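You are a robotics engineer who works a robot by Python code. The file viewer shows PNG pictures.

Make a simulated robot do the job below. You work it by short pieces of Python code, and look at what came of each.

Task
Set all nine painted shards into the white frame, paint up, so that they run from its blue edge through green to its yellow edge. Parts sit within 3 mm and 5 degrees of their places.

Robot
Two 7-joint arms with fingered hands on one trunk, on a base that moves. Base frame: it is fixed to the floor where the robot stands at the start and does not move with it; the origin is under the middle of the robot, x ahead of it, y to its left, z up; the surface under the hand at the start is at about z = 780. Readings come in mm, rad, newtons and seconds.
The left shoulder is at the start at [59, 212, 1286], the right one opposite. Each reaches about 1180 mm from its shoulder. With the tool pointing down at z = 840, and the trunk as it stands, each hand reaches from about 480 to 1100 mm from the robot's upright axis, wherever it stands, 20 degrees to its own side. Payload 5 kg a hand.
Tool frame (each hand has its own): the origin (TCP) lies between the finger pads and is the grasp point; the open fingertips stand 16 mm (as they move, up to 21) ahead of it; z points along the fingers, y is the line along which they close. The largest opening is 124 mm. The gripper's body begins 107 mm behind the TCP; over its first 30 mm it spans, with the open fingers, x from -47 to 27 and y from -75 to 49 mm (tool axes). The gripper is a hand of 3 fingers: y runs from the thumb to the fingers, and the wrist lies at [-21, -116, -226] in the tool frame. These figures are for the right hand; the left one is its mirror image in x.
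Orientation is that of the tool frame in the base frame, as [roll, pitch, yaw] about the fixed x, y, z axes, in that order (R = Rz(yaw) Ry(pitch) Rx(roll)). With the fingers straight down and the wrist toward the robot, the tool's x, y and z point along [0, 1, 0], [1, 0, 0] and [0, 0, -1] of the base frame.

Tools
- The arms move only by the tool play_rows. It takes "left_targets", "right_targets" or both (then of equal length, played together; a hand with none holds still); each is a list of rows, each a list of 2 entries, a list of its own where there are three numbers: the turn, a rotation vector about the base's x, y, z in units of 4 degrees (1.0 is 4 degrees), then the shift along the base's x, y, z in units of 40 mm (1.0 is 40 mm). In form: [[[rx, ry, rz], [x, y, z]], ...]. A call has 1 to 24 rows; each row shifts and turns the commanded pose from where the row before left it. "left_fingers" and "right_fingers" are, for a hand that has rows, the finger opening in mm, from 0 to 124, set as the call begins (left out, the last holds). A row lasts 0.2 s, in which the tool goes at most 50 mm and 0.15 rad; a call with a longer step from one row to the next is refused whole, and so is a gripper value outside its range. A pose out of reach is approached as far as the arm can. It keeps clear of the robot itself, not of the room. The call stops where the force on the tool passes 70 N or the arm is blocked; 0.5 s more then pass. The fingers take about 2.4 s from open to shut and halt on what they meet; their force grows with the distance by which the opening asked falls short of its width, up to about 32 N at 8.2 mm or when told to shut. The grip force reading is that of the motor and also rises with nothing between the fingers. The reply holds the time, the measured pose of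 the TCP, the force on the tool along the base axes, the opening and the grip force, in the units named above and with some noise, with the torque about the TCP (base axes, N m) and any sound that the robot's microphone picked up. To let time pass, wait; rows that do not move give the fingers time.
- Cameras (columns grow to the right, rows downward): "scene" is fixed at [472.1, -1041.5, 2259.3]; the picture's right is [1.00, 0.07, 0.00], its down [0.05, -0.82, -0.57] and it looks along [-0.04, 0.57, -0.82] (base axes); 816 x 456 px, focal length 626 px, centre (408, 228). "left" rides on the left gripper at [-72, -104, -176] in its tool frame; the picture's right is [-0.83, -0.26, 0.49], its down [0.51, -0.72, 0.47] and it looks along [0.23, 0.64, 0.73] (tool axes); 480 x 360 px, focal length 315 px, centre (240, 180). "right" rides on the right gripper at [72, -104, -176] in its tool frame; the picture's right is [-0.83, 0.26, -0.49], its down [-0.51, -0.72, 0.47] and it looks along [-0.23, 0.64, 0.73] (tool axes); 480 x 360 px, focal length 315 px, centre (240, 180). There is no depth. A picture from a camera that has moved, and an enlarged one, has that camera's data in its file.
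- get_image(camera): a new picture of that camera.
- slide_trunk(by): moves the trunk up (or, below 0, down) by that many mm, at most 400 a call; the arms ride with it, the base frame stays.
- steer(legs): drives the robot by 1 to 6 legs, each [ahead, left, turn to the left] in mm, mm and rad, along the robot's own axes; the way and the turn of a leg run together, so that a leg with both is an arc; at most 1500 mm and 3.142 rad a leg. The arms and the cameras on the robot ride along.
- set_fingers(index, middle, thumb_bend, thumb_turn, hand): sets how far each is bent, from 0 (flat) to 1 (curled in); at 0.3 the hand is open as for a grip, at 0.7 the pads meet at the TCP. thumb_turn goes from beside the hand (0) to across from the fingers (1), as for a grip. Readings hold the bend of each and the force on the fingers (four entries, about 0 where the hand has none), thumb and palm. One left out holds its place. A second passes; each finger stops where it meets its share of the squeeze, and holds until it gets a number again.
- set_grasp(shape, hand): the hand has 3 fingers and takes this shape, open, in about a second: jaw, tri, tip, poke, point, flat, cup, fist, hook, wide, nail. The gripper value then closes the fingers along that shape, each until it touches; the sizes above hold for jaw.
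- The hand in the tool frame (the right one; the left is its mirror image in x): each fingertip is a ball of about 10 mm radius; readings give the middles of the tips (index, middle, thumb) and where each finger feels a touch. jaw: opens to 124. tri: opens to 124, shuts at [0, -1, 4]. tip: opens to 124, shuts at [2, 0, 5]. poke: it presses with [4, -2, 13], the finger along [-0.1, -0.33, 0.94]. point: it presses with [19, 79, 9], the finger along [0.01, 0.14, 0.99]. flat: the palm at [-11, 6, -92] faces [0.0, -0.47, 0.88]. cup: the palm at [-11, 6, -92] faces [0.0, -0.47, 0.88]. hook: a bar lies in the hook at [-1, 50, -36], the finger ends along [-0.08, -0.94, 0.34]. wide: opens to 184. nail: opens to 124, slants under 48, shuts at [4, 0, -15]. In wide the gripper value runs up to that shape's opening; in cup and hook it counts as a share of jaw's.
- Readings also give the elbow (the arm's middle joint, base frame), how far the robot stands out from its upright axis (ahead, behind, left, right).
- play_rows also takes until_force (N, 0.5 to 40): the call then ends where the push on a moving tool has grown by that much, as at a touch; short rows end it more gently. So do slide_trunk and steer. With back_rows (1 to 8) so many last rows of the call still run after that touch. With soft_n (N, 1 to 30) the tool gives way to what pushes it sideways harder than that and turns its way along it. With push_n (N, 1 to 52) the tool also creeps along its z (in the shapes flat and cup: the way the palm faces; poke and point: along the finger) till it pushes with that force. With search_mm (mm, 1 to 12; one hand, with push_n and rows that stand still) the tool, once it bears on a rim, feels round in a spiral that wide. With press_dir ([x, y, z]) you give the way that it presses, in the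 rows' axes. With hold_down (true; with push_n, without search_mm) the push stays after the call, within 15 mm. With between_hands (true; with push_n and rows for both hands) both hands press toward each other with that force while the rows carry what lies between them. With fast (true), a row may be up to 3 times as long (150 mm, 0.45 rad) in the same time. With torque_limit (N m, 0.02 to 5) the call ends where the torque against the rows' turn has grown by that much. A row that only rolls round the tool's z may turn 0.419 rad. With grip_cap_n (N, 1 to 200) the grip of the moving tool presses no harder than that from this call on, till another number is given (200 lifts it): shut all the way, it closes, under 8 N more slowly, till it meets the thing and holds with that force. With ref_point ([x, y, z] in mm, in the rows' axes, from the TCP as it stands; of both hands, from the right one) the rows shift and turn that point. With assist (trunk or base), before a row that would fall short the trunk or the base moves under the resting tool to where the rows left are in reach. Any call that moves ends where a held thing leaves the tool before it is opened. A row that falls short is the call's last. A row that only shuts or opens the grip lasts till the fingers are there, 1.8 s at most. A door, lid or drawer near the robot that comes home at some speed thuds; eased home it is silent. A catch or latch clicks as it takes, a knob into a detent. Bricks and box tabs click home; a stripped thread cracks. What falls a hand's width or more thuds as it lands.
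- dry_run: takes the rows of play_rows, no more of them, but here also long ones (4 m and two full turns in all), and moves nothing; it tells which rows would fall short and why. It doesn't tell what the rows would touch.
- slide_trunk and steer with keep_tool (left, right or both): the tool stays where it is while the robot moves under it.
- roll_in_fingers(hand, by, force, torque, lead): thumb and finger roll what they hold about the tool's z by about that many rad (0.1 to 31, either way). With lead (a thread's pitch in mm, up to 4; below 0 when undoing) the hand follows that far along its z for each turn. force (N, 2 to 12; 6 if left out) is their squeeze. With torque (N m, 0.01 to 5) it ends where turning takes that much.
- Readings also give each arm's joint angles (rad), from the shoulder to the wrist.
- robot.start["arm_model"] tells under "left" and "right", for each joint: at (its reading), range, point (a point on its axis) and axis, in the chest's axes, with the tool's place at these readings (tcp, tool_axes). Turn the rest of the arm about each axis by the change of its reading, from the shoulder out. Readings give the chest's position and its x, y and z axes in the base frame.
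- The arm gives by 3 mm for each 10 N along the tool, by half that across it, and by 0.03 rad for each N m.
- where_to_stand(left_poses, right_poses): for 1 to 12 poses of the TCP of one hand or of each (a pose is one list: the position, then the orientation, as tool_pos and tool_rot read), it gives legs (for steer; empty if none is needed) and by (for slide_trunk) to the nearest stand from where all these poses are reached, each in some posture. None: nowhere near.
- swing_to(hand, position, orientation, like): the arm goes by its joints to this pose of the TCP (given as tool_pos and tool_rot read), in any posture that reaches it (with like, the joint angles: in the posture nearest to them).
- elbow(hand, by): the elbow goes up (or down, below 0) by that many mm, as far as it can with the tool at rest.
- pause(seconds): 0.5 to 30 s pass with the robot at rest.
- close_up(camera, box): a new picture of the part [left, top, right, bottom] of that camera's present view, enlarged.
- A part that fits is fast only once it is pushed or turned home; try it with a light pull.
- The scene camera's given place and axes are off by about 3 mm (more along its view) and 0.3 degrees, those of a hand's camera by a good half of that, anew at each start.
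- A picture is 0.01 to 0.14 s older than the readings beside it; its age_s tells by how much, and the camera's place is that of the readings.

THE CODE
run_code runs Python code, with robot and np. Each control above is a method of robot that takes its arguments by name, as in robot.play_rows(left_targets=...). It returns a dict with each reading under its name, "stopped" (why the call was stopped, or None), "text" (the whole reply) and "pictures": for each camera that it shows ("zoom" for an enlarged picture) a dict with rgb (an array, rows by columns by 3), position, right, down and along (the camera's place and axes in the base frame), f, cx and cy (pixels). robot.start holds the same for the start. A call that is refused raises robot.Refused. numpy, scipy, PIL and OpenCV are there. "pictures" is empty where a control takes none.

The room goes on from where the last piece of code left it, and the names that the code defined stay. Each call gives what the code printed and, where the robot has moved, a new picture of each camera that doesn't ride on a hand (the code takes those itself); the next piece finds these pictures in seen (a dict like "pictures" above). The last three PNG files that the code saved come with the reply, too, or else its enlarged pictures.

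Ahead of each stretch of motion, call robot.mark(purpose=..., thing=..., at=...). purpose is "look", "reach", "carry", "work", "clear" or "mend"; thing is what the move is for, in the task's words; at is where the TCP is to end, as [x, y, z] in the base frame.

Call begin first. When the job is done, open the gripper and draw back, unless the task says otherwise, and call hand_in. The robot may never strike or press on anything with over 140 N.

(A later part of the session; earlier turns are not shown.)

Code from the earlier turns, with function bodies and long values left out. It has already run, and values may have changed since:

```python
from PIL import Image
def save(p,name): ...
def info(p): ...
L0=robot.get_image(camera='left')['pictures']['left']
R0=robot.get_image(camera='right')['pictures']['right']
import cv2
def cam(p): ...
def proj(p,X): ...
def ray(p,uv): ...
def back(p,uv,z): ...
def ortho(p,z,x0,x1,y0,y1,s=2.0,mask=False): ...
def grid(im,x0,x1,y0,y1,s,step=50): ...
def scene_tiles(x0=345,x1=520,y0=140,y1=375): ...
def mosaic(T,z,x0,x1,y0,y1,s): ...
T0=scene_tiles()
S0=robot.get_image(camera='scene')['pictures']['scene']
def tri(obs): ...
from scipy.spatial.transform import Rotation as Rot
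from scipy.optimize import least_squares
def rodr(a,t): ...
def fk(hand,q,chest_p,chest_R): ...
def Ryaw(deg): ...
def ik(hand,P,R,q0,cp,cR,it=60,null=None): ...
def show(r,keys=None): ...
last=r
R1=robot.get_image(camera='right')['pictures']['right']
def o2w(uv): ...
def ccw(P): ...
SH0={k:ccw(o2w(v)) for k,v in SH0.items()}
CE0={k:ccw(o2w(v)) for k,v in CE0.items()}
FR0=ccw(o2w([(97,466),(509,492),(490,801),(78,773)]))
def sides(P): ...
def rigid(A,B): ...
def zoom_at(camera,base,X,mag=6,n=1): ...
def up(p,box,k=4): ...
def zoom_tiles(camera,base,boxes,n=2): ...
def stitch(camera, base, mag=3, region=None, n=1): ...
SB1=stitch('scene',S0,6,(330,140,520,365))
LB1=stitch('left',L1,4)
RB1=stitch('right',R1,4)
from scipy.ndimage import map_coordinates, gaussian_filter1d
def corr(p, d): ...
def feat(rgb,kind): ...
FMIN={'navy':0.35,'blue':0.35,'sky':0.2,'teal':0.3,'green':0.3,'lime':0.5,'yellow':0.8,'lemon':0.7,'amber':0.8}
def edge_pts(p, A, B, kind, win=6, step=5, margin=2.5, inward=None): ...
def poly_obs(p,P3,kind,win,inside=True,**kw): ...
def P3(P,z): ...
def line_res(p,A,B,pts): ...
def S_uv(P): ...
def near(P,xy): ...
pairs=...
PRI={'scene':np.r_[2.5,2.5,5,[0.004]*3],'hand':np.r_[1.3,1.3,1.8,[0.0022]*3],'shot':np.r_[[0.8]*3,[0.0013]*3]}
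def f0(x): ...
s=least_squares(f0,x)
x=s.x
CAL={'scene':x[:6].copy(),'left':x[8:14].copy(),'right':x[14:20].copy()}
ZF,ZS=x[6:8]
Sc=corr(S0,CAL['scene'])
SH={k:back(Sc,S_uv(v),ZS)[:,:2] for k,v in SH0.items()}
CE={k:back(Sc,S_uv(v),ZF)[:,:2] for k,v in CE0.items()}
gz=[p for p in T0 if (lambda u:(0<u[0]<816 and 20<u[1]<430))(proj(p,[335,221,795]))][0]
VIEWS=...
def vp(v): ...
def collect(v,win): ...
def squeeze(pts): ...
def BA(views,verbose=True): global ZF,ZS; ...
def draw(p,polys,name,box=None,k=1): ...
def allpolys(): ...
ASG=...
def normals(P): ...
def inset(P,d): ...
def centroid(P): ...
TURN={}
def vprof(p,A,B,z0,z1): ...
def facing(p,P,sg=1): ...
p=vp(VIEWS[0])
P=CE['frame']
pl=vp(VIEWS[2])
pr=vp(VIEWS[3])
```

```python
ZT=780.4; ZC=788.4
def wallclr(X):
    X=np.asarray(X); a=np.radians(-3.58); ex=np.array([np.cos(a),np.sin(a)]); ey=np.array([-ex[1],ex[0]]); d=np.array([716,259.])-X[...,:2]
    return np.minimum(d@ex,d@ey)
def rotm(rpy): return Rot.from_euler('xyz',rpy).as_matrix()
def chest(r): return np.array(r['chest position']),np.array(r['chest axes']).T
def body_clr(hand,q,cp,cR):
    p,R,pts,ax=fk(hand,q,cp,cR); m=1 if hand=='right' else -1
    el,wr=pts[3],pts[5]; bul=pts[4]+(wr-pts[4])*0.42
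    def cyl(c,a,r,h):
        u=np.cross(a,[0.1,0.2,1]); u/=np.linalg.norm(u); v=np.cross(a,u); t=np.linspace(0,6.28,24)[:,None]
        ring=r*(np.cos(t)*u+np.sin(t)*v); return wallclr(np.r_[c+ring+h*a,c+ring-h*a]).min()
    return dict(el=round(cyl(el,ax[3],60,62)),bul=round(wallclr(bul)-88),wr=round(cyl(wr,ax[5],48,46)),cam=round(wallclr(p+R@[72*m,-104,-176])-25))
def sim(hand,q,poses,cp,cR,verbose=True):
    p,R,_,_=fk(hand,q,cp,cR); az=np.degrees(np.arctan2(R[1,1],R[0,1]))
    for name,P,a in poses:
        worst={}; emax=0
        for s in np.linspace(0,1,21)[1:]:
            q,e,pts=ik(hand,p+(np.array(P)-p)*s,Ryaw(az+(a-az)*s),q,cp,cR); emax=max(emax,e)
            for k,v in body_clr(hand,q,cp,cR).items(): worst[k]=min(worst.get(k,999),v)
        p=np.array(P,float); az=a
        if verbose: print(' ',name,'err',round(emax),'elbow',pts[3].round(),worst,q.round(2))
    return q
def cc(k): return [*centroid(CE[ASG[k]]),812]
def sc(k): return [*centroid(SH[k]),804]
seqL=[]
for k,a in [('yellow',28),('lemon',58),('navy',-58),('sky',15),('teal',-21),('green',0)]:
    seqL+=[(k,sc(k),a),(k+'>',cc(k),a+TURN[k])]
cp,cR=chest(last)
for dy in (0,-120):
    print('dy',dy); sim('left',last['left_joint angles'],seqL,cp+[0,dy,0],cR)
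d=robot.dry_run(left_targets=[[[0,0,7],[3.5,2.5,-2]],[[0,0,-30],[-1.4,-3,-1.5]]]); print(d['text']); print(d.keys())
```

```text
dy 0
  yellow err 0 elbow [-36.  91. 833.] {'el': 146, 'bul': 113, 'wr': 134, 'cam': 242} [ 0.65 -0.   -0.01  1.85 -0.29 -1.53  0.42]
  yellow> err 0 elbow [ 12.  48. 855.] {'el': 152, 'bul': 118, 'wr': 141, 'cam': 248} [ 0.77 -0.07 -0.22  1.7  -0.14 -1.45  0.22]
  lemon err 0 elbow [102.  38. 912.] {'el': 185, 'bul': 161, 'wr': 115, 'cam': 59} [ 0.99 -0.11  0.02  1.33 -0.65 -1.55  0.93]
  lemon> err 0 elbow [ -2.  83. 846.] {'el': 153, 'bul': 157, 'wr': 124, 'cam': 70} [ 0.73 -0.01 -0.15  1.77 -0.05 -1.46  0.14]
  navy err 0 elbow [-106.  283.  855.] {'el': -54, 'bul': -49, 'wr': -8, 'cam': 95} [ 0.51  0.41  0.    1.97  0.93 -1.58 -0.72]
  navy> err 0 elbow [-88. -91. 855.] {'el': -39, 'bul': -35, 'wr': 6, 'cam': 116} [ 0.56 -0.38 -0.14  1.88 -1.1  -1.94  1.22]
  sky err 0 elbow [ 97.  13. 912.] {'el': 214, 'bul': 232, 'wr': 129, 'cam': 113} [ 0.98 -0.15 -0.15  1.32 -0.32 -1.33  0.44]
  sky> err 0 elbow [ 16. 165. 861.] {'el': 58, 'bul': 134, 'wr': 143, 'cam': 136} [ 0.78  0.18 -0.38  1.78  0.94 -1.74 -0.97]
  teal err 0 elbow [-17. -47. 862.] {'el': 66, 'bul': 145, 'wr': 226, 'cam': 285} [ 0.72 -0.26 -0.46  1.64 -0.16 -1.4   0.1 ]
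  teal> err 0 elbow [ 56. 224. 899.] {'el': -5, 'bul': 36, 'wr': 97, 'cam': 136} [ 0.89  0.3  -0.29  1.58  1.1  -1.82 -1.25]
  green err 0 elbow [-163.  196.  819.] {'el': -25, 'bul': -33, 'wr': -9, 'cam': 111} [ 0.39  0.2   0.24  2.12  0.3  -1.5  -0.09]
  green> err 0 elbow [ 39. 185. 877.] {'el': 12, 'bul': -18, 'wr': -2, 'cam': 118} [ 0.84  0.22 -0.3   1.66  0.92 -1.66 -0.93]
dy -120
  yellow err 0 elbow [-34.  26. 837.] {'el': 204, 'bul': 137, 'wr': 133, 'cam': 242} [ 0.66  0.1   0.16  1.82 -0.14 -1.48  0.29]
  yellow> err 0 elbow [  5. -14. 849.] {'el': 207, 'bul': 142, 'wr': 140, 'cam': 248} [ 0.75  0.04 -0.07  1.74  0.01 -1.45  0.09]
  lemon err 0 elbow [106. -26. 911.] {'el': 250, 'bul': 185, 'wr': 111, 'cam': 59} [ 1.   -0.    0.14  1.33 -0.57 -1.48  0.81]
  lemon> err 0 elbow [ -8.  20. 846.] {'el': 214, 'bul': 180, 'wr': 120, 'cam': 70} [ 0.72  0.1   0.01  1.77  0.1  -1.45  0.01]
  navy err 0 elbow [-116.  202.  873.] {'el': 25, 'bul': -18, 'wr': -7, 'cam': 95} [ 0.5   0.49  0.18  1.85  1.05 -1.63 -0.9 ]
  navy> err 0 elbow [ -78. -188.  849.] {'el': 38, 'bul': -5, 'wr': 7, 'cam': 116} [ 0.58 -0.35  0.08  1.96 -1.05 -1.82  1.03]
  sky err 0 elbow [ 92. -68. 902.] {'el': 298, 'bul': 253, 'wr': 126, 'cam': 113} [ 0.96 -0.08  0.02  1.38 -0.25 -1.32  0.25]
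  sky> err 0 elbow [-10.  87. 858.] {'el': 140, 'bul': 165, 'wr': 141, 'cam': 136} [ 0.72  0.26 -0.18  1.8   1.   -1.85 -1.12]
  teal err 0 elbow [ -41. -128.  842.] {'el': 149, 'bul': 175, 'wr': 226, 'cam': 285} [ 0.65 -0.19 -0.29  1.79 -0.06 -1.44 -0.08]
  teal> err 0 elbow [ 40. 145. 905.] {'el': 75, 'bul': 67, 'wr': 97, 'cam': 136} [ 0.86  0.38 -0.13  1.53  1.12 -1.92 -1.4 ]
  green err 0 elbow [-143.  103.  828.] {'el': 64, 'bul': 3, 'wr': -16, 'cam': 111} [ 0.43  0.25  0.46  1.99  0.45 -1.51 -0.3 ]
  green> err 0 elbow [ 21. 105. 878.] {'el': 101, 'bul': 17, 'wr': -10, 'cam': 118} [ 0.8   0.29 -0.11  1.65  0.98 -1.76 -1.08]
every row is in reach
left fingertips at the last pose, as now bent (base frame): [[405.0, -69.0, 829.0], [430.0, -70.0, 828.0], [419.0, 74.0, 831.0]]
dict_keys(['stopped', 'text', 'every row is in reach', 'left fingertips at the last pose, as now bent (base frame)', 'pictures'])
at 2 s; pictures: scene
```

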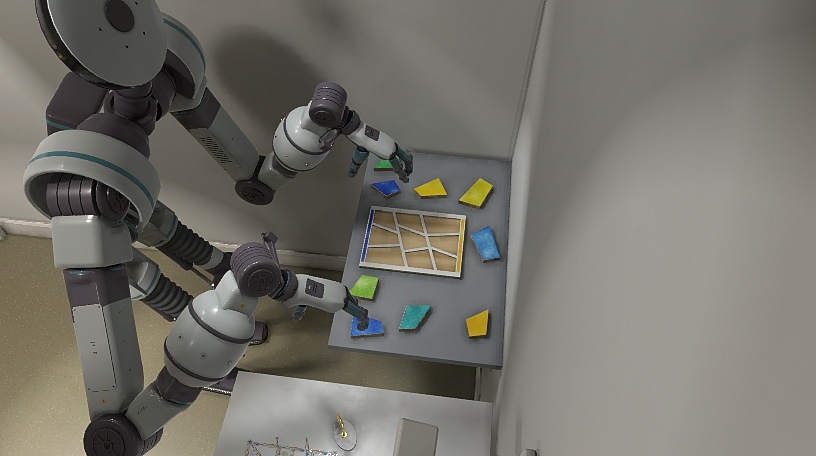

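```python
Sc=corr(S0,CAL['scene'])
AB=stitch('scene',S0,4,(215,70,420,215)); ABc=corr(AB,CAL['scene'])
def circ(c,a,r):
    a=a/np.linalg.norm(a); u=np.cross(a,[0.1,0.2,1]); u/=np.linalg.norm(u); v=np.cross(a,u); t=np.linspace(0,6.283,40)[:,None]; return c+r*(np.cos(t)*u+np.sin(t)*v)
def armpolys(hand,r,p):
    tp,R,pts,ax=fk(hand,r[hand+'_joint angles'],*chest(r)); out=[]; eye=np.array(p['position'])
    for h in (-1,1):
        out.append((circ(pts[5]+h*46*ax[5],ax[5],48),(255,0,0))); out.append((circ(pts[3]+h*62*ax[3],ax[3],60),(255,0,0)))
    b=pts[4]+(pts[5]-pts[4])*0.42; out.append((circ(b,b-eye,88),(0,255,0))); out.append((pts[3:7],(0,255,255)))
    for t in r[hand+'_fingertips']:
        c=tp+R@t; out.append((circ(c,c-eye,10),(255,255,0)))
    c=tp+R@[72 if hand=='right' else -72,-104,-176]; out.append((circ(c,c-eye,25),(255,255,0)))
    return out
draw(ABc,armpolys('left',last,ABc),'a.png',[0,0,900,620])
AB2=stitch('scene',S0,6,(225,225,390,340)); AB2c=corr(AB2,CAL['scene'])
draw(AB2c,armpolys('right',last,AB2c),'b.png',[0,0,1000,720])
tp,R,_,_=fk('right',last['right_joint angles'],*chest(last)); g=[]
for y in range(-100,101,20): g.append((tp+np.array([[-16,y,-120],[-16,y,20]])@R.T,(255,0,0) if y==0 else (120,120,255)))
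for z in range(-120,21,20): g.append((tp+np.array([[-16,-100,z],[-16,100,z]])@R.T,(255,0,0) if z==0 else (120,120,255)))
draw(AB2c,g,'c.png',[350,260,950,700],2)
```

```text
at 2 s; pictures: a.png, b.png, c.png
```

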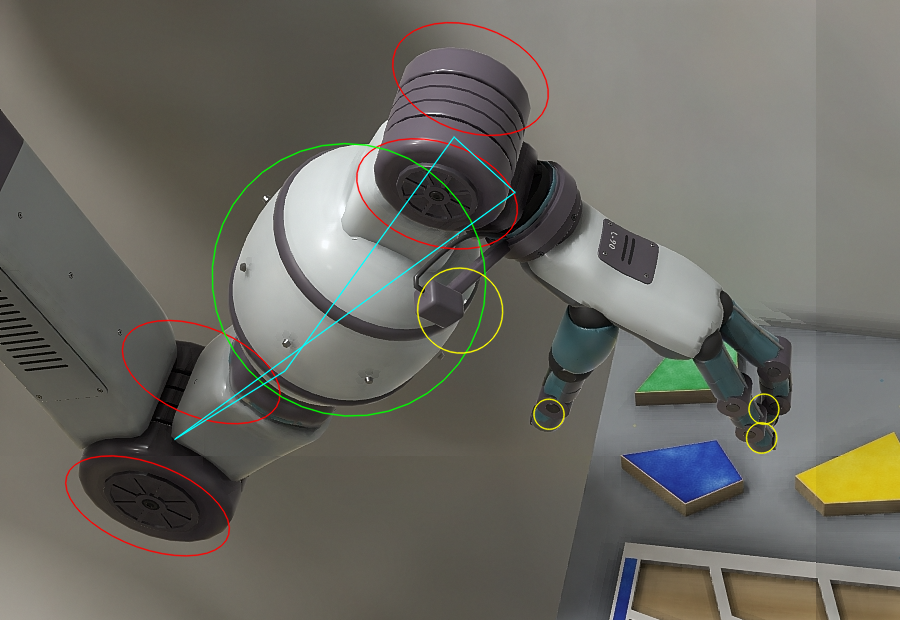

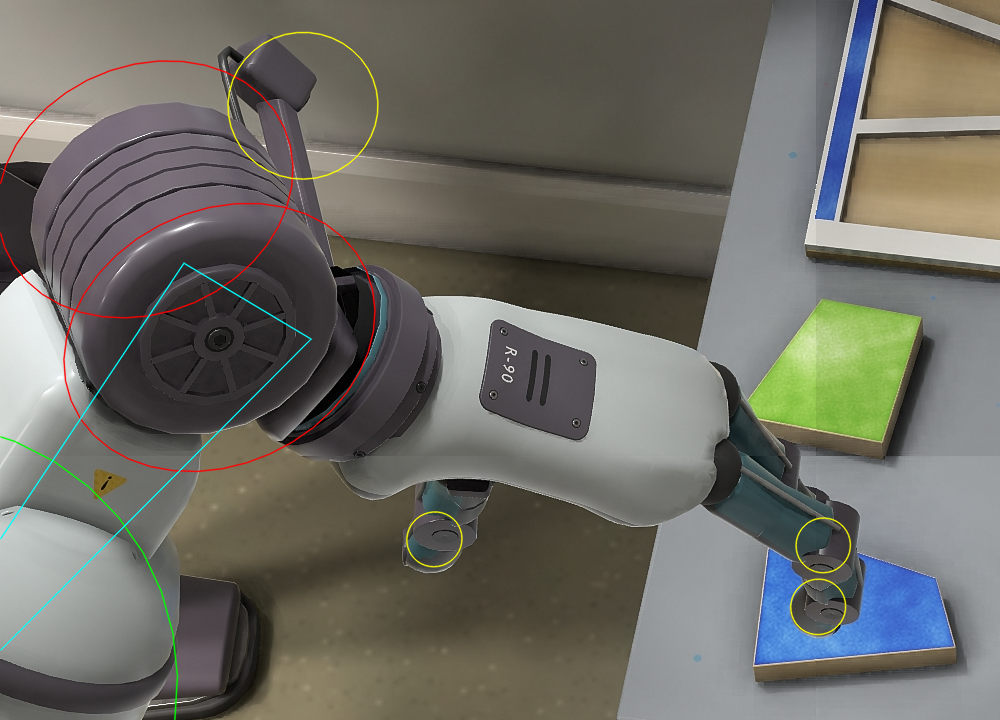

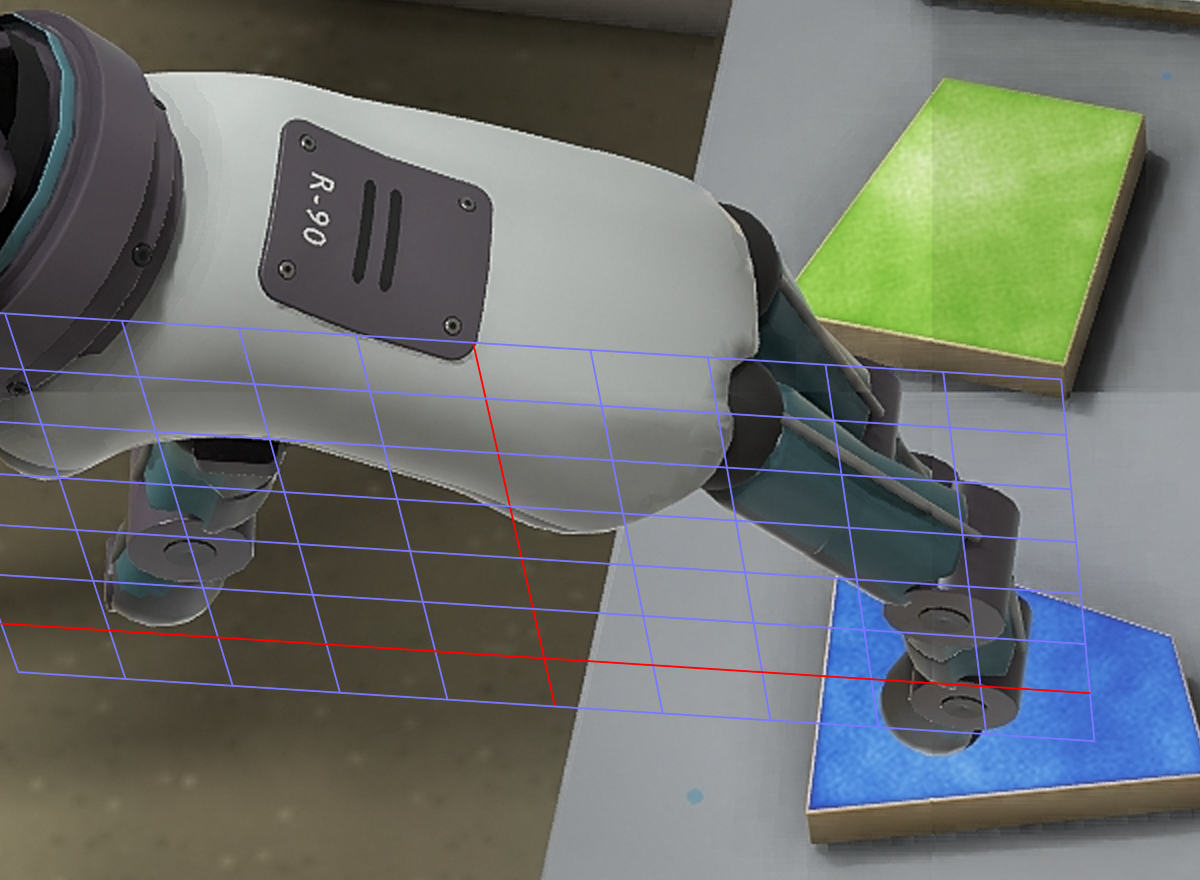

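```python
def body_clr(hand,q,cp,cR):
    p,R,pts,ax=fk(hand,q,cp,cR); m=1 if hand=='right' else -1
    el,wr=pts[3],pts[5]; bul=pts[4]+(wr-pts[4])*0.42
    def cyl(c,a,r,h,rr=9): return wallclr(np.r_[circ(c+(h-rr)*a,a,r-rr),circ(c-(h-rr)*a,a,r-rr)]).min()-rr
    return dict(el=round(cyl(el,ax[3],53,63)),bul=round(wallclr(bul)-80),wr=round(cyl(wr,ax[5],42,47)),cam=round(wallclr(p+R@[75*m,-112,-186])-20))
def Rtool(az,roll=0,pitch=0):
    # roll>0: top of the hand leans toward tool +x ; pitch>0: top leans toward tool +y
    return Ryaw(az)@Rot.from_euler('y',-roll,degrees=True).as_matrix()@Rot.from_euler('x',pitch,degrees=True).as_matrix()
print(Rtool(0,7)@[0,0,-100],Rtool(0,0,7)@[0,0,-100])
def sim(hand,q,poses,cp,cR,verbose=True):
    p,R,_,_=fk(hand,q,cp,cR); az=np.degrees(np.arctan2(R[1,1],R[0,1])); ro=0
    for name,P,a,rl in poses:
        worst={}; emax=0
        for s in np.linspace(0,1,21)[1:]:
            q,e,pts=ik(hand,p+(np.array(P)-p)*s,Rtool(az+(a-az)*s,ro+(rl-ro)*s),q,cp,cR); emax=max(emax,e)
            for k,v in body_clr(hand,q,cp,cR).items(): worst[k]=min(worst.get(k,999),v)
        p=np.array(P,float); az=a; ro=rl
        if verbose: print(' ',name,'err',round(emax),'elbow',pts[3].round(),worst,q.round(2))
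    return q
def u2(a): return np.array([np.cos(np.radians(a)),np.sin(np.radians(a)),0])
def mk(lst):
    out=[]
    for k,a,off,rl in lst: out+=[(k,sc(k)+off*u2(a),a,rl),(k+'>',cc(k)+off*u2(a+TURN[k]),a+TURN[k],rl)]
    return out
for dx,dy in ((0,-150),(0,-220)):
    print('dy',dy); sim('left',last['left_joint angles'],mk([('yellow',28,0,0),('lemon',56,0,0),('navy',-56,0,-7),('sky',15,0,0),('teal',-16,0,0),('green',3,0,-7)]),cp+[dx,dy,0],cR)
    q,_,_=ik('right',np.array(last['right_tool_pos']),Ryaw(0),last['right_joint angles'],cp+[dx,dy,0],cR); print(fk('right',q,cp+[dx,dy,0],cR)[2][3])
    sim('right',q,mk([('blue',12,0,0),('amber',-75,0,0),('lime',-14,0,0)]),cp+[dx,dy,0],cR)
def tipsw(r,hand): return np.array(r[hand+'_tool_pos'])+np.array(r[hand+'_fingertips'])@rotm(r[hand+'_tool_rot']).T
def tipdraw(p,r,hand,name,k=3,pad=45):
    T=tipsw(r,hand); eye=np.array(p['position']); uv=proj(p,T); pad=pad*p['f']/np.linalg.norm(T[0]-eye)/2
    draw(p,[(circ(c,c-eye,10),(255,255,0)) for c in T],name,[uv[:,0].min()-pad,uv[:,1].min()-pad,uv[:,0].max()+pad,uv[:,1].max()+pad],k)
tipdraw(ABc,last,'left','a.png',4); tipdraw(AB2c,last,'right','b.png',2); tipdraw(vp(VIEWS[2]),last,'left','c.png',1)
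```

```text
[ 0.         12.18693434 99.25461516] [12.18693434  0.         99.25461516]
dy -150
  yellow err 0 elbow [-32.  10. 840.] {'el': 222, 'bul': 151, 'wr': 137, 'cam': 253} [ 0.67  0.13  0.2   1.8  -0.1  -1.47  0.26]
  yellow> err 0 elbow [  4. -30. 850.] {'el': 224, 'bul': 155, 'wr': 144, 'cam': 261} [ 0.74  0.06 -0.03  1.74  0.04 -1.44  0.05]
  lemon err 0 elbow [106. -38. 911.] {'el': 263, 'bul': 196, 'wr': 122, 'cam': 70} [ 0.99  0.03  0.16  1.33 -0.52 -1.45  0.75]
  lemon> err 0 elbow [ -8.   9. 849.] {'el': 225, 'bul': 189, 'wr': 131, 'cam': 81} [ 0.72  0.14  0.05  1.76  0.17 -1.45 -0.05]
  navy err 0 elbow [-143.  184.  875.] {'el': 50, 'bul': 8, 'wr': 17, 'cam': 113} [ 0.43  0.51  0.22  1.9   1.02 -1.53 -0.95]
  navy> err 0 elbow [ -45. -192.  850.] {'el': 65, 'bul': 24, 'wr': 34, 'cam': 138} [ 0.65 -0.29  0.12  1.89 -1.06 -1.92  0.97]
  sky err 0 elbow [ 92. -83. 901.] {'el': 314, 'bul': 260, 'wr': 132, 'cam': 125} [ 0.96 -0.05  0.05  1.39 -0.22 -1.31  0.22]
  sky> err 0 elbow [-14.  71. 861.] {'el': 159, 'bul': 178, 'wr': 147, 'cam': 148} [ 0.72  0.28 -0.14  1.79  1.03 -1.87 -1.15]
  teal err 0 elbow [ -49. -156.  839.] {'el': 168, 'bul': 189, 'wr': 233, 'cam': 282} [ 0.63 -0.19 -0.25  1.82 -0.1  -1.45 -0.05]
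  teal> err 0 elbow [ 30. 126. 904.] {'el': 99, 'bul': 80, 'wr': 101, 'cam': 139} [ 0.84  0.4  -0.08  1.53  1.12 -1.91 -1.38]
  green err 0 elbow [-143.   71.  827.] {'el': 92, 'bul': 34, 'wr': 19, 'cam': 126} [ 0.43  0.24  0.46  2.    0.32 -1.48 -0.32]
  green> err 0 elbow [ -9.  93. 870.] {'el': 129, 'bul': 58, 'wr': 27, 'cam': 153} [ 0.73  0.33 -0.07  1.73  0.95 -1.67 -1.12]
[  24.80775081 -764.97145438  966.42780949]
  blue err 0 elbow [ -30. -730.  910.] {'el': 570, 'bul': 458, 'wr': 401, 'cam': 462} [ 0.75  0.6  -0.79  2.17  0.26 -1.44  0.76]
  blue> err 0 elbow [  60. -471.  879.] {'el': 530, 'bul': 431, 'wr': 327, 'cam': 268} [ 0.92  0.04 -1.03  1.81 -0.04 -1.63  0.9 ]
  amber err 0 elbow [ 172. -412.  984.] {'el': 428, 'bul': 189, 'wr': 72, 'cam': 12} [ 1.21 -0.11 -0.54  0.99 -0.34 -1.86  1.66]
  amber> err 0 elbow [ 120. -470.  924.] {'el': 433, 'bul': 198, 'wr': 83, 'cam': 26} [ 1.06  0.03 -0.83  1.48  0.04 -1.46  0.82]
  lime err 0 elbow [ -19. -559.  846.] {'el': 478, 'bul': 310, 'wr': 237, 'cam': 278} [ 0.73  0.22 -0.88  2.06 -0.19 -1.82  1.06]
  lime> err 0 elbow [ 186. -555. 1003.] {'el': 404, 'bul': 217, 'wr': 134, 'cam': 268} [ 1.29  0.22 -1.03  1.33  1.33 -1.28 -0.9 ]
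dy -220
  yellow err 0 elbow [-26. -27. 848.] {'el': 256, 'bul': 164, 'wr': 136, 'cam': 253} [ 0.68  0.19  0.29  1.74 -0.02 -1.44  0.18]
  yellow> err 0 elbow [  3. -67. 853.] {'el': 259, 'bul': 169, 'wr': 143, 'cam': 261} [ 0.74  0.12  0.06  1.73  0.13 -1.44 -0.03]
  lemon err 0 elbow [111. -74. 919.] {'el': 296, 'bul': 209, 'wr': 120, 'cam': 70} [ 1.01  0.1   0.23  1.28 -0.47 -1.4   0.69]
  lemon> err 0 elbow [ -8. -30. 855.] {'el': 260, 'bul': 203, 'wr': 129, 'cam': 81} [ 0.73  0.2   0.14  1.72  0.26 -1.44 -0.14]
  navy err 0 elbow [-140.  130.  886.] {'el': 103, 'bul': 29, 'wr': 17, 'cam': 113} [ 0.44  0.55  0.32  1.8   1.08 -1.56 -1.06]
  navy> err 0 elbow [ -34. -227.  845.] {'el': 117, 'bul': 44, 'wr': 34, 'cam': 138} [ 0.67 -0.22  0.22  1.9  -1.   -1.88  0.9 ]
  sky err 0 elbow [  94. -120.  902.] {'el': 347, 'bul': 258, 'wr': 130, 'cam': 125} [ 0.96  0.01  0.11  1.38 -0.14 -1.3   0.14]
  sky> err 0 elbow [-23.  33. 868.] {'el': 197, 'bul': 193, 'wr': 145, 'cam': 148} [ 0.7   0.35 -0.05  1.76  1.08 -1.9  -1.23]
  teal err 0 elbow [ -53. -193.  832.] {'el': 206, 'bul': 203, 'wr': 233, 'cam': 282} [ 0.62 -0.12 -0.15  1.87 -0.01 -1.47 -0.13]
  teal> err 0 elbow [ 27.  85. 917.] {'el': 139, 'bul': 96, 'wr': 101, 'cam': 139} [ 0.85  0.46 -0.02  1.46  1.14 -1.94 -1.47]
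  green err 0 elbow [-133.   34.  839.] {'el': 133, 'bul': 50, 'wr': 18, 'cam': 126} [ 0.46  0.31  0.54  1.89  0.4  -1.45 -0.4 ]
  green> err 0 elbow [-15.  53. 879.] {'el': 169, 'bul': 72, 'wr': 26, 'cam': 153} [ 0.73  0.39  0.01  1.69  1.01 -1.7  -1.2 ]
[  89.09105239 -817.91222036 1004.41425173]
  blue err 0 elbow [  50. -783.  944.] {'el': 494, 'bul': 425, 'wr': 401, 'cam': 462} [ 0.98  0.57 -1.08  2.12  0.25 -1.47  0.99]
  blue> err 0 elbow [ 122. -509.  928.] {'el': 466, 'bul': 405, 'wr': 331, 'cam': 268} [ 1.09 -0.02 -1.22  1.67  0.07 -1.62  1.11]
  amber err 0 elbow [ 197. -456. 1025.] {'el': 398, 'bul': 177, 'wr': 68, 'cam': 12} [ 1.32 -0.15 -0.74  0.84 -0.13 -1.86  1.83]
  amber> err 0 elbow [ 164. -516.  969.] {'el': 402, 'bul': 186, 'wr': 80, 'cam': 26} [ 1.2  -0.01 -1.04  1.35  0.14 -1.44  1.  ]
  lime err 0 elbow [  59. -612.  883.] {'el': 429, 'bul': 290, 'wr': 237, 'cam': 278} [ 0.92  0.19 -1.11  1.96 -0.08 -1.87  1.29]
  lime> err 0 elbow [ 219. -585. 1043.] {'el': 370, 'bul': 202, 'wr': 134, 'cam': 268} [ 1.41  0.14 -1.22  1.23  1.44 -1.15 -0.85]
at 2 s; pictures: a.png, b.png, c.png
```

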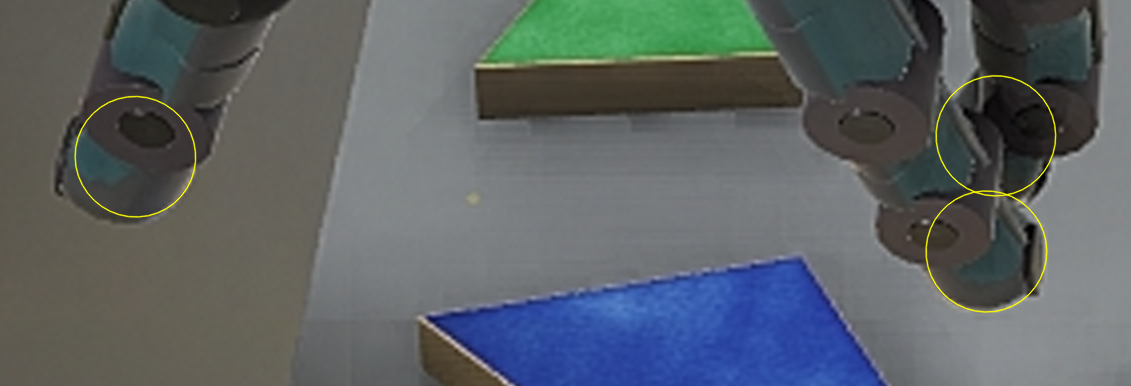

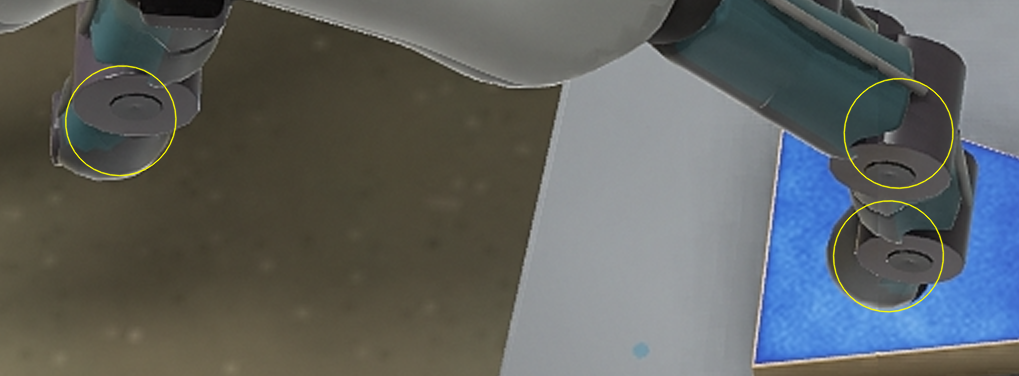

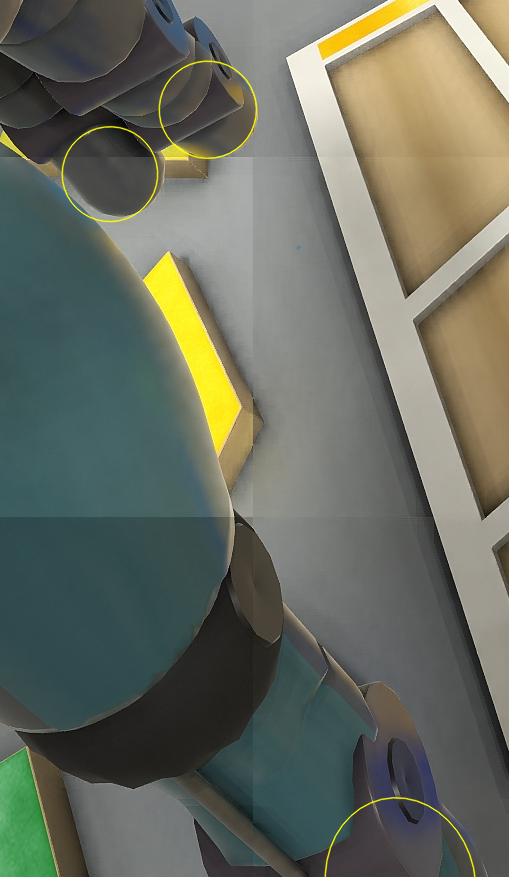

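```python
TX={'right':np.array([8.5,-15.8,0.]),'left':np.array([-9.3,15.9,-0.6])}
def plan_grip(k,hand,fe,az=None,lat=0,P=None):
    P=inset(SH[k] if P is None else P,-0.5); n=normals(P); te=(fe+2)%4
    if az is None: az=np.degrees(np.arctan2(n[fe,1],n[fe,0]))
    ey=u2(az)[:2]; ex=u2(az+90)[:2]; c=centroid(P)+lat*ex; ys=[]; ss=[]
    for x,e in zip(TX[hand],(fe,fe,te)):
        y=(10-(c+x*ex-P[e])@n[e])/(ey@n[e]); ys.append(y); t=P[(e+1)%4]-P[e]; L=np.linalg.norm(t); s=(c+x*ex+y*ey-P[e])@t/L; ss.append((round(s),round(L-s)))
    yf=max(ys[:2]); mid=(yf+ys[2])/2
    return dict(k=k,hand=hand,az=az,xy=c+mid*ey,gap=yf-ys[2]-20,ys=np.array(ys)-mid,margins=ss)
def pdist(P,x):
    Q=np.roll(P,-1,0); t=np.clip(((x-P)*(Q-P)).sum(1)/((Q-P)**2).sum(1),0,1); d=np.linalg.norm(P+t[:,None]*(Q-P)-x,axis=1).min()
    return -d if (((x-P)*normals(P)).sum(1)<0).all() else d
def to_cell(k,P=None):
    th,R,t,e=rigid(SH[k] if P is None else P,inset(CE[ASG[k]],1.55)); return np.degrees(th),R,t
ORDER=[('amber','right',1,-72,-1),('lime','right',2,None,0),('yellow','left',1,None,-1),('lemon','left',1,None,0),('sky','left',0,None,0),('navy','left',2,None,0),('blue','left',1,None,0),('teal','left',0,None,0),('green','left',0,None,0)]
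placed=[]
for k,h,fe,az,lat in ORDER:
    g=plan_grip(k,h,fe,az,lat); th,R,t=to_cell(k); ey=u2(g['az'])[:2]; ex=u2(g['az']+90)[:2]
    balls=lambda extra:[g['xy']+x*ex+y*ey for x,y in zip(TX[h],np.array([1,1,-1])*(g['gap']/2+10+extra))]
    oth={o:inset(SH[o],-0.5) for o in SH if o!=k and o not in placed}; oth['frame']=CE['frame']
    pick=min((round(pdist(P,b)-10),o) for o,P in oth.items() for e in (0,8) for b in balls(e))
    pl=min([(round(pdist(inset(CE[ASG[o]],1),R@b+t)-10),o) for o in placed for e in (0,5) for b in balls(e)]+[(99,'')])
    print(k,h,'az',round(g['az']),'->',round(g['az']+th),g['xy'].round(1),'gap',g['gap'].round(1),g['ys'].round(1),g['margins'],'pick',pick,'place',pl); placed.append(k)

def hand_pts(hand,gap):
    m=1 if hand=='right' else -1; y=gap/2+10; kn=91-(72-y)*0.6
    H=[[-27,y+10,5],[20,y+10,5],[-28,kn,-40],[21,kn-9,-40],[-37,49,-100],[31,49,-100],[-47,-75,-120],[27,-75,-120],[-47,49,-120],[12,-y-11,0],[-12,-y-11,0]]
    return np.array(H,float)*[m,1,1]
def bez(C,s):
    C=[np.asarray(c,float) for c in C]; s=np.asarray(s)[:,None]
    while len(C)>1: C=[a*(1-s)+b*s for a,b in zip(C[:-1],C[1:])]
    return C[0]
def angles(R):
    az=np.degrees(np.arctan2(R[1,1],R[0,1])); 
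    f=lambda a:Rot.from_matrix(Rtool(*a)@R.T).as_rotvec()
    return least_squares(f,[az,0,0]).x
def sstep(x): x=np.clip(x,0,1); return x*x*(3-2*x)
def path(C,A0,A1,w=(0.05,0.85),vmax=42,wmax=7.6,n=None,slow_end=0.0):
    # C: Bezier control points; A0,A1: (azimuth, roll, pitch); gives poses of the rows
    s=np.linspace(0,1,801); P=bez(C,s); L=np.r_[0,np.cumsum(np.linalg.norm(np.diff(P,axis=0),axis=1))]; u=L/max(L[-1],1e-9) if L[-1]>1e-6 else s
    x=np.clip((u-w[0])/(w[1]-w[0]),0,1); A0=np.array(A0,float); A=A0+(np.array(A1)-A0)*(0.5*x+0.5*sstep(x))[:,None]
    cost=np.r_[0,np.cumsum(np.hypot(np.diff(L)/vmax,np.linalg.norm(np.diff(A,axis=0),axis=1)/wmax*0.97)+1e-9)]; T=cost[-1]
    N=n or int(np.ceil(T+2.0+slow_end))
    i=np.arange(N)+0.5; v=np.minimum(1,np.minimum(i/1.8,(N-i)/(1.8+2*slow_end))); tt=np.r_[0,np.cumsum(v)]/v.sum()*T
    return [(np.array([np.interp(t,cost,P[:,j]) for j in range(3)]),Rtool(*[np.interp(t,cost,A[:,j]) for j in range(3)])) for t in tt]
def rows_of(poses):
    return [[(Rot.from_matrix(R1@R0.T).as_rotvec()/np.radians(4)).tolist(),((p1-p0)/40).tolist()] for (p0,R0),(p1,R1) in zip(poses[:-1],poses[1:])]
def check(hand,poses,gap,r=None,shift=(0,0,0)):
    r=r or last; cp,cR=chest(r); cp=cp+shift; q=np.array(r[hand+'_joint angles']); worst={}; em=0
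    for p,R in poses:
        q,e,pts=ik(hand,p,R,q,cp,cR); em=max(em,e); c=body_clr(hand,q,cp,cR); c['hand']=round(wallclr(p+hand_pts(hand,gap)@R.T).min())
        for k,v in c.items(): worst[k]=min(worst.get(k,999),v)
    rw=np.array(rows_of(poses)); print(hand,'rows',len(rw),'max step',(np.linalg.norm(rw[:,1],axis=1).max()*40).round(1),(np.linalg.norm(rw[:,0],axis=1).max()*4).round(1),'err',round(em),worst,'elbow',pts[3].round(),q.round(2))
def pose(hand,r=None):
    r=r or last; return np.array(r[hand+'_tool_pos']),rotm(r[hand+'_tool_rot'])
gA=plan_grip('amber','right',1,-72,-1); gY=plan_grip('yellow','left',1,None,-1)
p0,R0_=pose('right'); e=np.r_[gA['xy'],826]
pr_=path([p0,p0+[120,50,-40],e+[-70,0,70],e+[0,0,50],e],angles(R0_),(-72,1.8,-1),w=(0,0.7),slow_end=1)
p0,R0_=pose('left'); e=np.r_[gY['xy'],900]
pl_=path([p0,e+[-40,-30,40],e],angles(R0_),(gY['az'],0,0),n=len(pr_)-1)
check('right',pr_,76); check('left',pl_,90)
print(robot.dry_run(left_targets=rows_of(pl_),right_targets=rows_of(pr_))['text'])
```

```text
amber right az -72 -> 4 [ 612.8 -315.7] gap 58.4 [ 39.2  36.1 -39.2] [(41, 2), (17, 26), (40, 28)] pick (93, 'frame') place (99, '')
lime right az -10 -> 103 [ 310.5 -223. ] gap 57.0 [ 38.5  38.5 -38.5] [(38, 27), (14, 52), (39, 31)] pick (51, 'frame') place (17, 'amber')
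yellow left az 23 -> -4 [469.5 120.4] gap 79.1 [ 49.5  49.5 -49.5] [(25, 42), (51, 17), (16, 18)] pick (28, 'navy') place (17, 'lime')
lemon left az 54 -> -4 [610.3 118.4] gap 100.6 [ 60.3  60.3 -60.3] [(11, 36), (36, 11), (25, 40)] pick (19, 'frame') place (13, 'yellow')
sky left az 15 -> -94 [632.3 -61.9] gap 55.5 [ 37.7  37.7 -37.7] [(42, 66), (68, 41), (36, 53)] pick (8, 'frame') place (42, 'lime')
navy left az -58 -> 86 [341.8 117.8] gap 52.6 [ 36.3  36.3 -36.3] [(7, 41), (33, 15), (36, 37)] pick (18, 'frame') place (47, 'sky')
blue left az 19 -> 15 [ 326.  -335.5] gap 79.2 [ 49.6  49.6 -49.6] [(23, 11), (48, -15), (52, 15)] pick (19, 'teal') place (0, 'navy')
teal left az -29 -> -110 [ 443.5 -299.4] gap 48.8 [ 34.4  34.4 -34.4] [(18, 62), (43, 37), (14, 56)] pick (105, 'frame') place (6, 'navy')
green left az 5 -> -77 [339.2 224.8] gap 60.6 [ 40.3  40.3 -40.3] [(18, 48), (43, 22), (51, 29)] pick (160, 'frame') place (-15, 'lime')
right rows 18 max step 40.4 6.4 err 0 {'el': 374, 'bul': 160, 'wr': 66, 'cam': 14, 'hand': 18} elbow [ 226. -488. 1115.] [ 1.57  0.4  -1.39  1.19  0.64 -1.77  2.  ]
left rows 18 max step 14.2 1.9 err 0 {'el': 134, 'bul': 111, 'wr': 132, 'cam': 251, 'hand': 90} elbow [  7. 103. 851.] [ 0.75  0.02 -0.01  1.97 -0.22 -1.72  0.32]
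every row is in reach
left fingertips at the last pose, as now bent (base frame): [[538.0, 141.0, 895.0], [528.0, 164.0, 894.0], [403.0, 93.0, 897.0]]
right fingertips at the last pose, as now bent (base frame): [[643.0, -379.0, 823.0], [620.0, -388.0, 823.0], [590.0, -246.0, 823.0]]
at 2 s; pictures: scene
```

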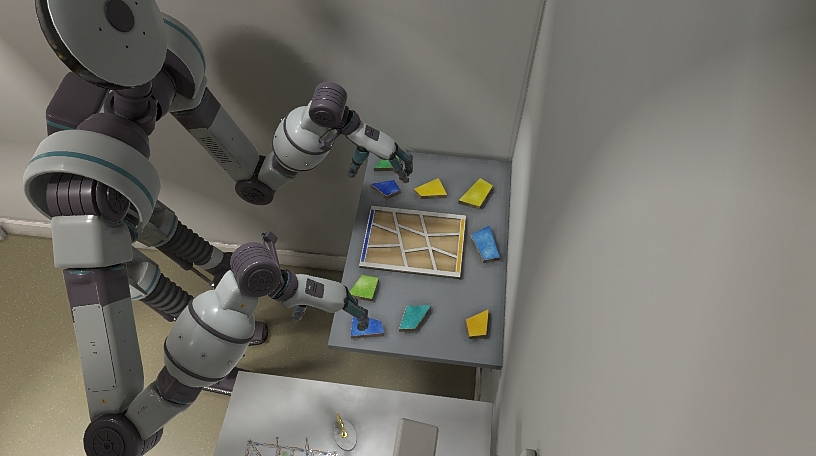

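```python
CMD={}
def play(poses_by_hand,**kw):
    global last
    args={}
    for h,ps in poses_by_hand.items(): args[h+'_targets']=rows_of(ps)
    r=robot.play_rows(**args,**kw); last=r
    for h,ps in poses_by_hand.items():
        CMD[h]=ps[-1] if r['stopped'] is None else pose(h,r)
        p,R=pose(h,r); print(h,'pos',p,'err',(p-ps[-1][0]).round(1),'ang',angles(R).round(1),'rot err',np.degrees(Rot.from_matrix(R@ps[-1][1].T).as_rotvec()).round(2),'F',r[h+'_force'],'gap',r[h+'_finger_gap'],'grip',r[h+'_finger_force'])
        print('   tips',r[h+'_fingertips'],'bend',r[h+'_bend'],'ff',r[h+'_finger forces'],'elbow',r[h+'_elbow'],'q',r[h+'_joint angles'])
    extra=[l for l in r['text'].split('\n') if not l.startswith(('left_','right_','trunk travel','robot x','stands out','chest'))]
    print('stopped:',r['stopped'],extra); return r
gA=plan_grip('amber','right',1,-72,-7); print(gA)
p0,R0_=pose('right'); e=np.r_[gA['xy'],824]
pr_=path([p0,p0+[120,50,-40],e+[-70,0,70],e+[0,0,50],e],angles(R0_),(-72,0,-1.3),w=(0,0.7),slow_end=1)
p0,R0_=pose('left'); e=np.r_[gY['xy'],900]
pl_=path([p0,e+[-40,-30,40],e],angles(R0_),(gY['az'],-1.5,-1.3),n=len(pr_)-1)
check('right',pr_,76)
robot.mark(purpose='reach',thing='amber-yellow shard',at=[*gA['xy'],824])
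r=play({'right':pr_,'left':pl_},right_fingers=75,left_fingers=95)
print(tipsw(r,'right').round(1))
R2=robot.get_image(camera='right')['pictures']['right']; save(R2,'a.png')
L2=robot.get_image(camera='left')['pictures']['left']; save(L2,'b.png')
```

```text
{'k': 'amber', 'hand': 'right', 'az': -72, 'xy': array([ 607.19394286, -317.76245333]), 'gap': np.float64(56.42503957891944), 'ys': array([ 38.21251979,  35.0884295 , -38.21251979]), 'margins': [(35, 8), (11, 32), (46, 22)]}
right rows 18 max step 40.2 6.4 err 0 {'el': 380, 'bul': 170, 'wr': 78, 'cam': 26, 'hand': 27} elbow [ 219. -498. 1106.] [ 1.54  0.43 -1.37  1.24  0.6  -1.77  2.02]
right pos [ 607.2 -316.3  824.7] err [0.  1.5 0.7] ang [-72.    0.1  -1.2] rot err [ 0.08  0.15 -0.01] F [-0.4, -0.3, 0.1] gap 74.7 grip 0.1
   tips [[7.9, 46.4, 5.4], [-14.8, 46.8, 5.3], [0.6, -47.8, 4.4]] bend [0.46, 0.46, 0.46, 0.99] ff [0.1, 0.0, 0.1, 0.0, 0.0, 0.0] elbow [219.2, -500.6, 1104.3] q [1.534, 0.424, -1.356, 1.248, 0.595, -1.78, 2.019]
left pos [468.6 122.8 898.2] err [-0.9  2.4 -1.8] ang [23.5 -1.4 -1.2] rot err [-0.11  0.08  0.12] F [0.9, 0.3, -0.8] gap 96.8 grip 0.1
   tips [[-7.2, 56.8, 4.9], [15.2, 57.2, 5.2], [0.3, -57.8, 3.9]] bend [0.39, 0.4, 0.39, 0.99] ff [0.0, 0.0, 0.0, 0.1, 0.0, 0.0] elbow [10.7, 190.1, 862.1] q [0.764, 0.23, -0.18, 1.97, -0.087, -1.74, 0.534]
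stopped: None ['time: 6.5', "left joints allow a turn about the tool's z of: [4.189, -1.571]", "right joints allow a turn about the tool's z of: [1.222, -3.491]"]
[[ 629.1 -358.1  820.2]
 [ 607.6 -365.5  820.4]
 [ 593.  -270.8  819.3]]
at 6 s; pictures: scene, a.png, b.png
```

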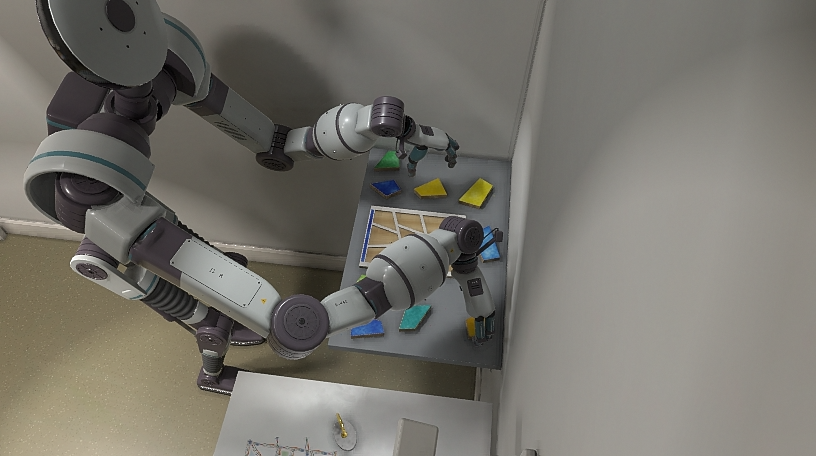

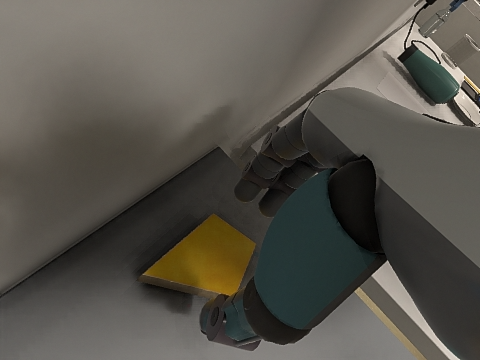

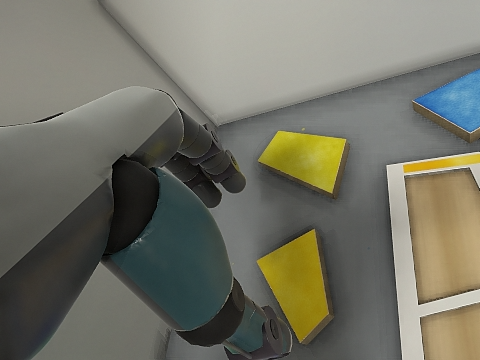

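```python
def shot(hand,mag=3):
    b=robot.get_image(camera=hand)['pictures'][hand]; return dict(p=stitch(hand,b,mag),cam=hand,d=np.zeros(6),only=None,r=last)
def sshot(X,mag=6):
    return dict(p=zoom_at('scene',S0,X,mag),cam='scene',d=np.zeros(6),only=None,r=last)
vR2=shot('right',4); vL2=shot('left',4); vS2=sshot([600,-320,810]); vS3=sshot([420,170,830]); vS3['only']=['green','navy','yellow']
VIEWS+=[vR2,vL2,vS3]
FMIN['amber']=0.7
for win in (14,5):
    for v in (vR2,vL2,vS3): collect(v,win)
    BA(VIEWS,verbose=win==5)
def tippolys(p,r,hand):
    eye=np.array(p['position']); return [(circ(c,c-eye,10),(255,255,0)) for c in tipsw(r,hand)]
def bright(p,g=1.6):
    q=dict(p); q['rgb']=(255*(np.asarray(p['rgb'])/255.)**(1/g)).astype(np.uint8); return q
def boxof(p,X,mm):
    u,v=proj(p,X); s=mm*p['f']/np.linalg.norm(np.array(p['position'])-X); return [u-s,v-s,u+s,v+s]
p=vp(vR2); draw(bright(p),allpolys()+tippolys(p,last,'right'),'a.png',boxof(p,pose('right')[0],85))
p=vp(vS2); draw(bright(p),allpolys()+tippolys(p,last,'right'),'b.png',boxof(p,pose('right')[0],60),3)
p=vp(vL2); draw(bright(p),allpolys()+tippolys(p,last,'left'),'c.png',boxof(p,pose('left')[0],90))
```

```text
ZF,ZS 792.6 796.06 [1.26 1.26] xy sd [0.92 1.08]
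scene [ 3.1  -1.32  0.8 ] [ 3.6  2.6 -3. ]
left [-1.14  0.03  0.28] [ 0.7  1.3 -2.9]
right [-0.72  0.26  0.41] [-2.4 -1.1  0.1]
scene 75 med 0.04 d [0. 0. 0.] [0. 0. 0.] []
scene 4 med 0.06 d [0. 0. 0.] [0. 0. 0.] []
left 54 med 0.03 d [ 0.  -0.3  0.3] [-0.1  1.2 -0.7] []
right 30 med 0.04 d [-0.7 -0.1 -0.9] [-0.2 -0.7 -0.4] []
left 8 med 0.15 d [-0.1  0.1  0. ] [-0.2 -0.4 -0.2] []
right 11 med 0.19 d [0.2 0.8 0.9] [-0.8  0.1  0.2] []
right 4 med 0.04 d [ 0.2 -0.6  0. ] [0.3 0.3 0.2] []
left 19 med 0.08 d [-0.4  0.2 -0.2] [ 0.6 -0.3 -0.1] []
scene 12 med 0.04 d [0. 0. 0.] [0. 0. 0.] []
at 6 s; pictures: a.png, b.png, c.png
```

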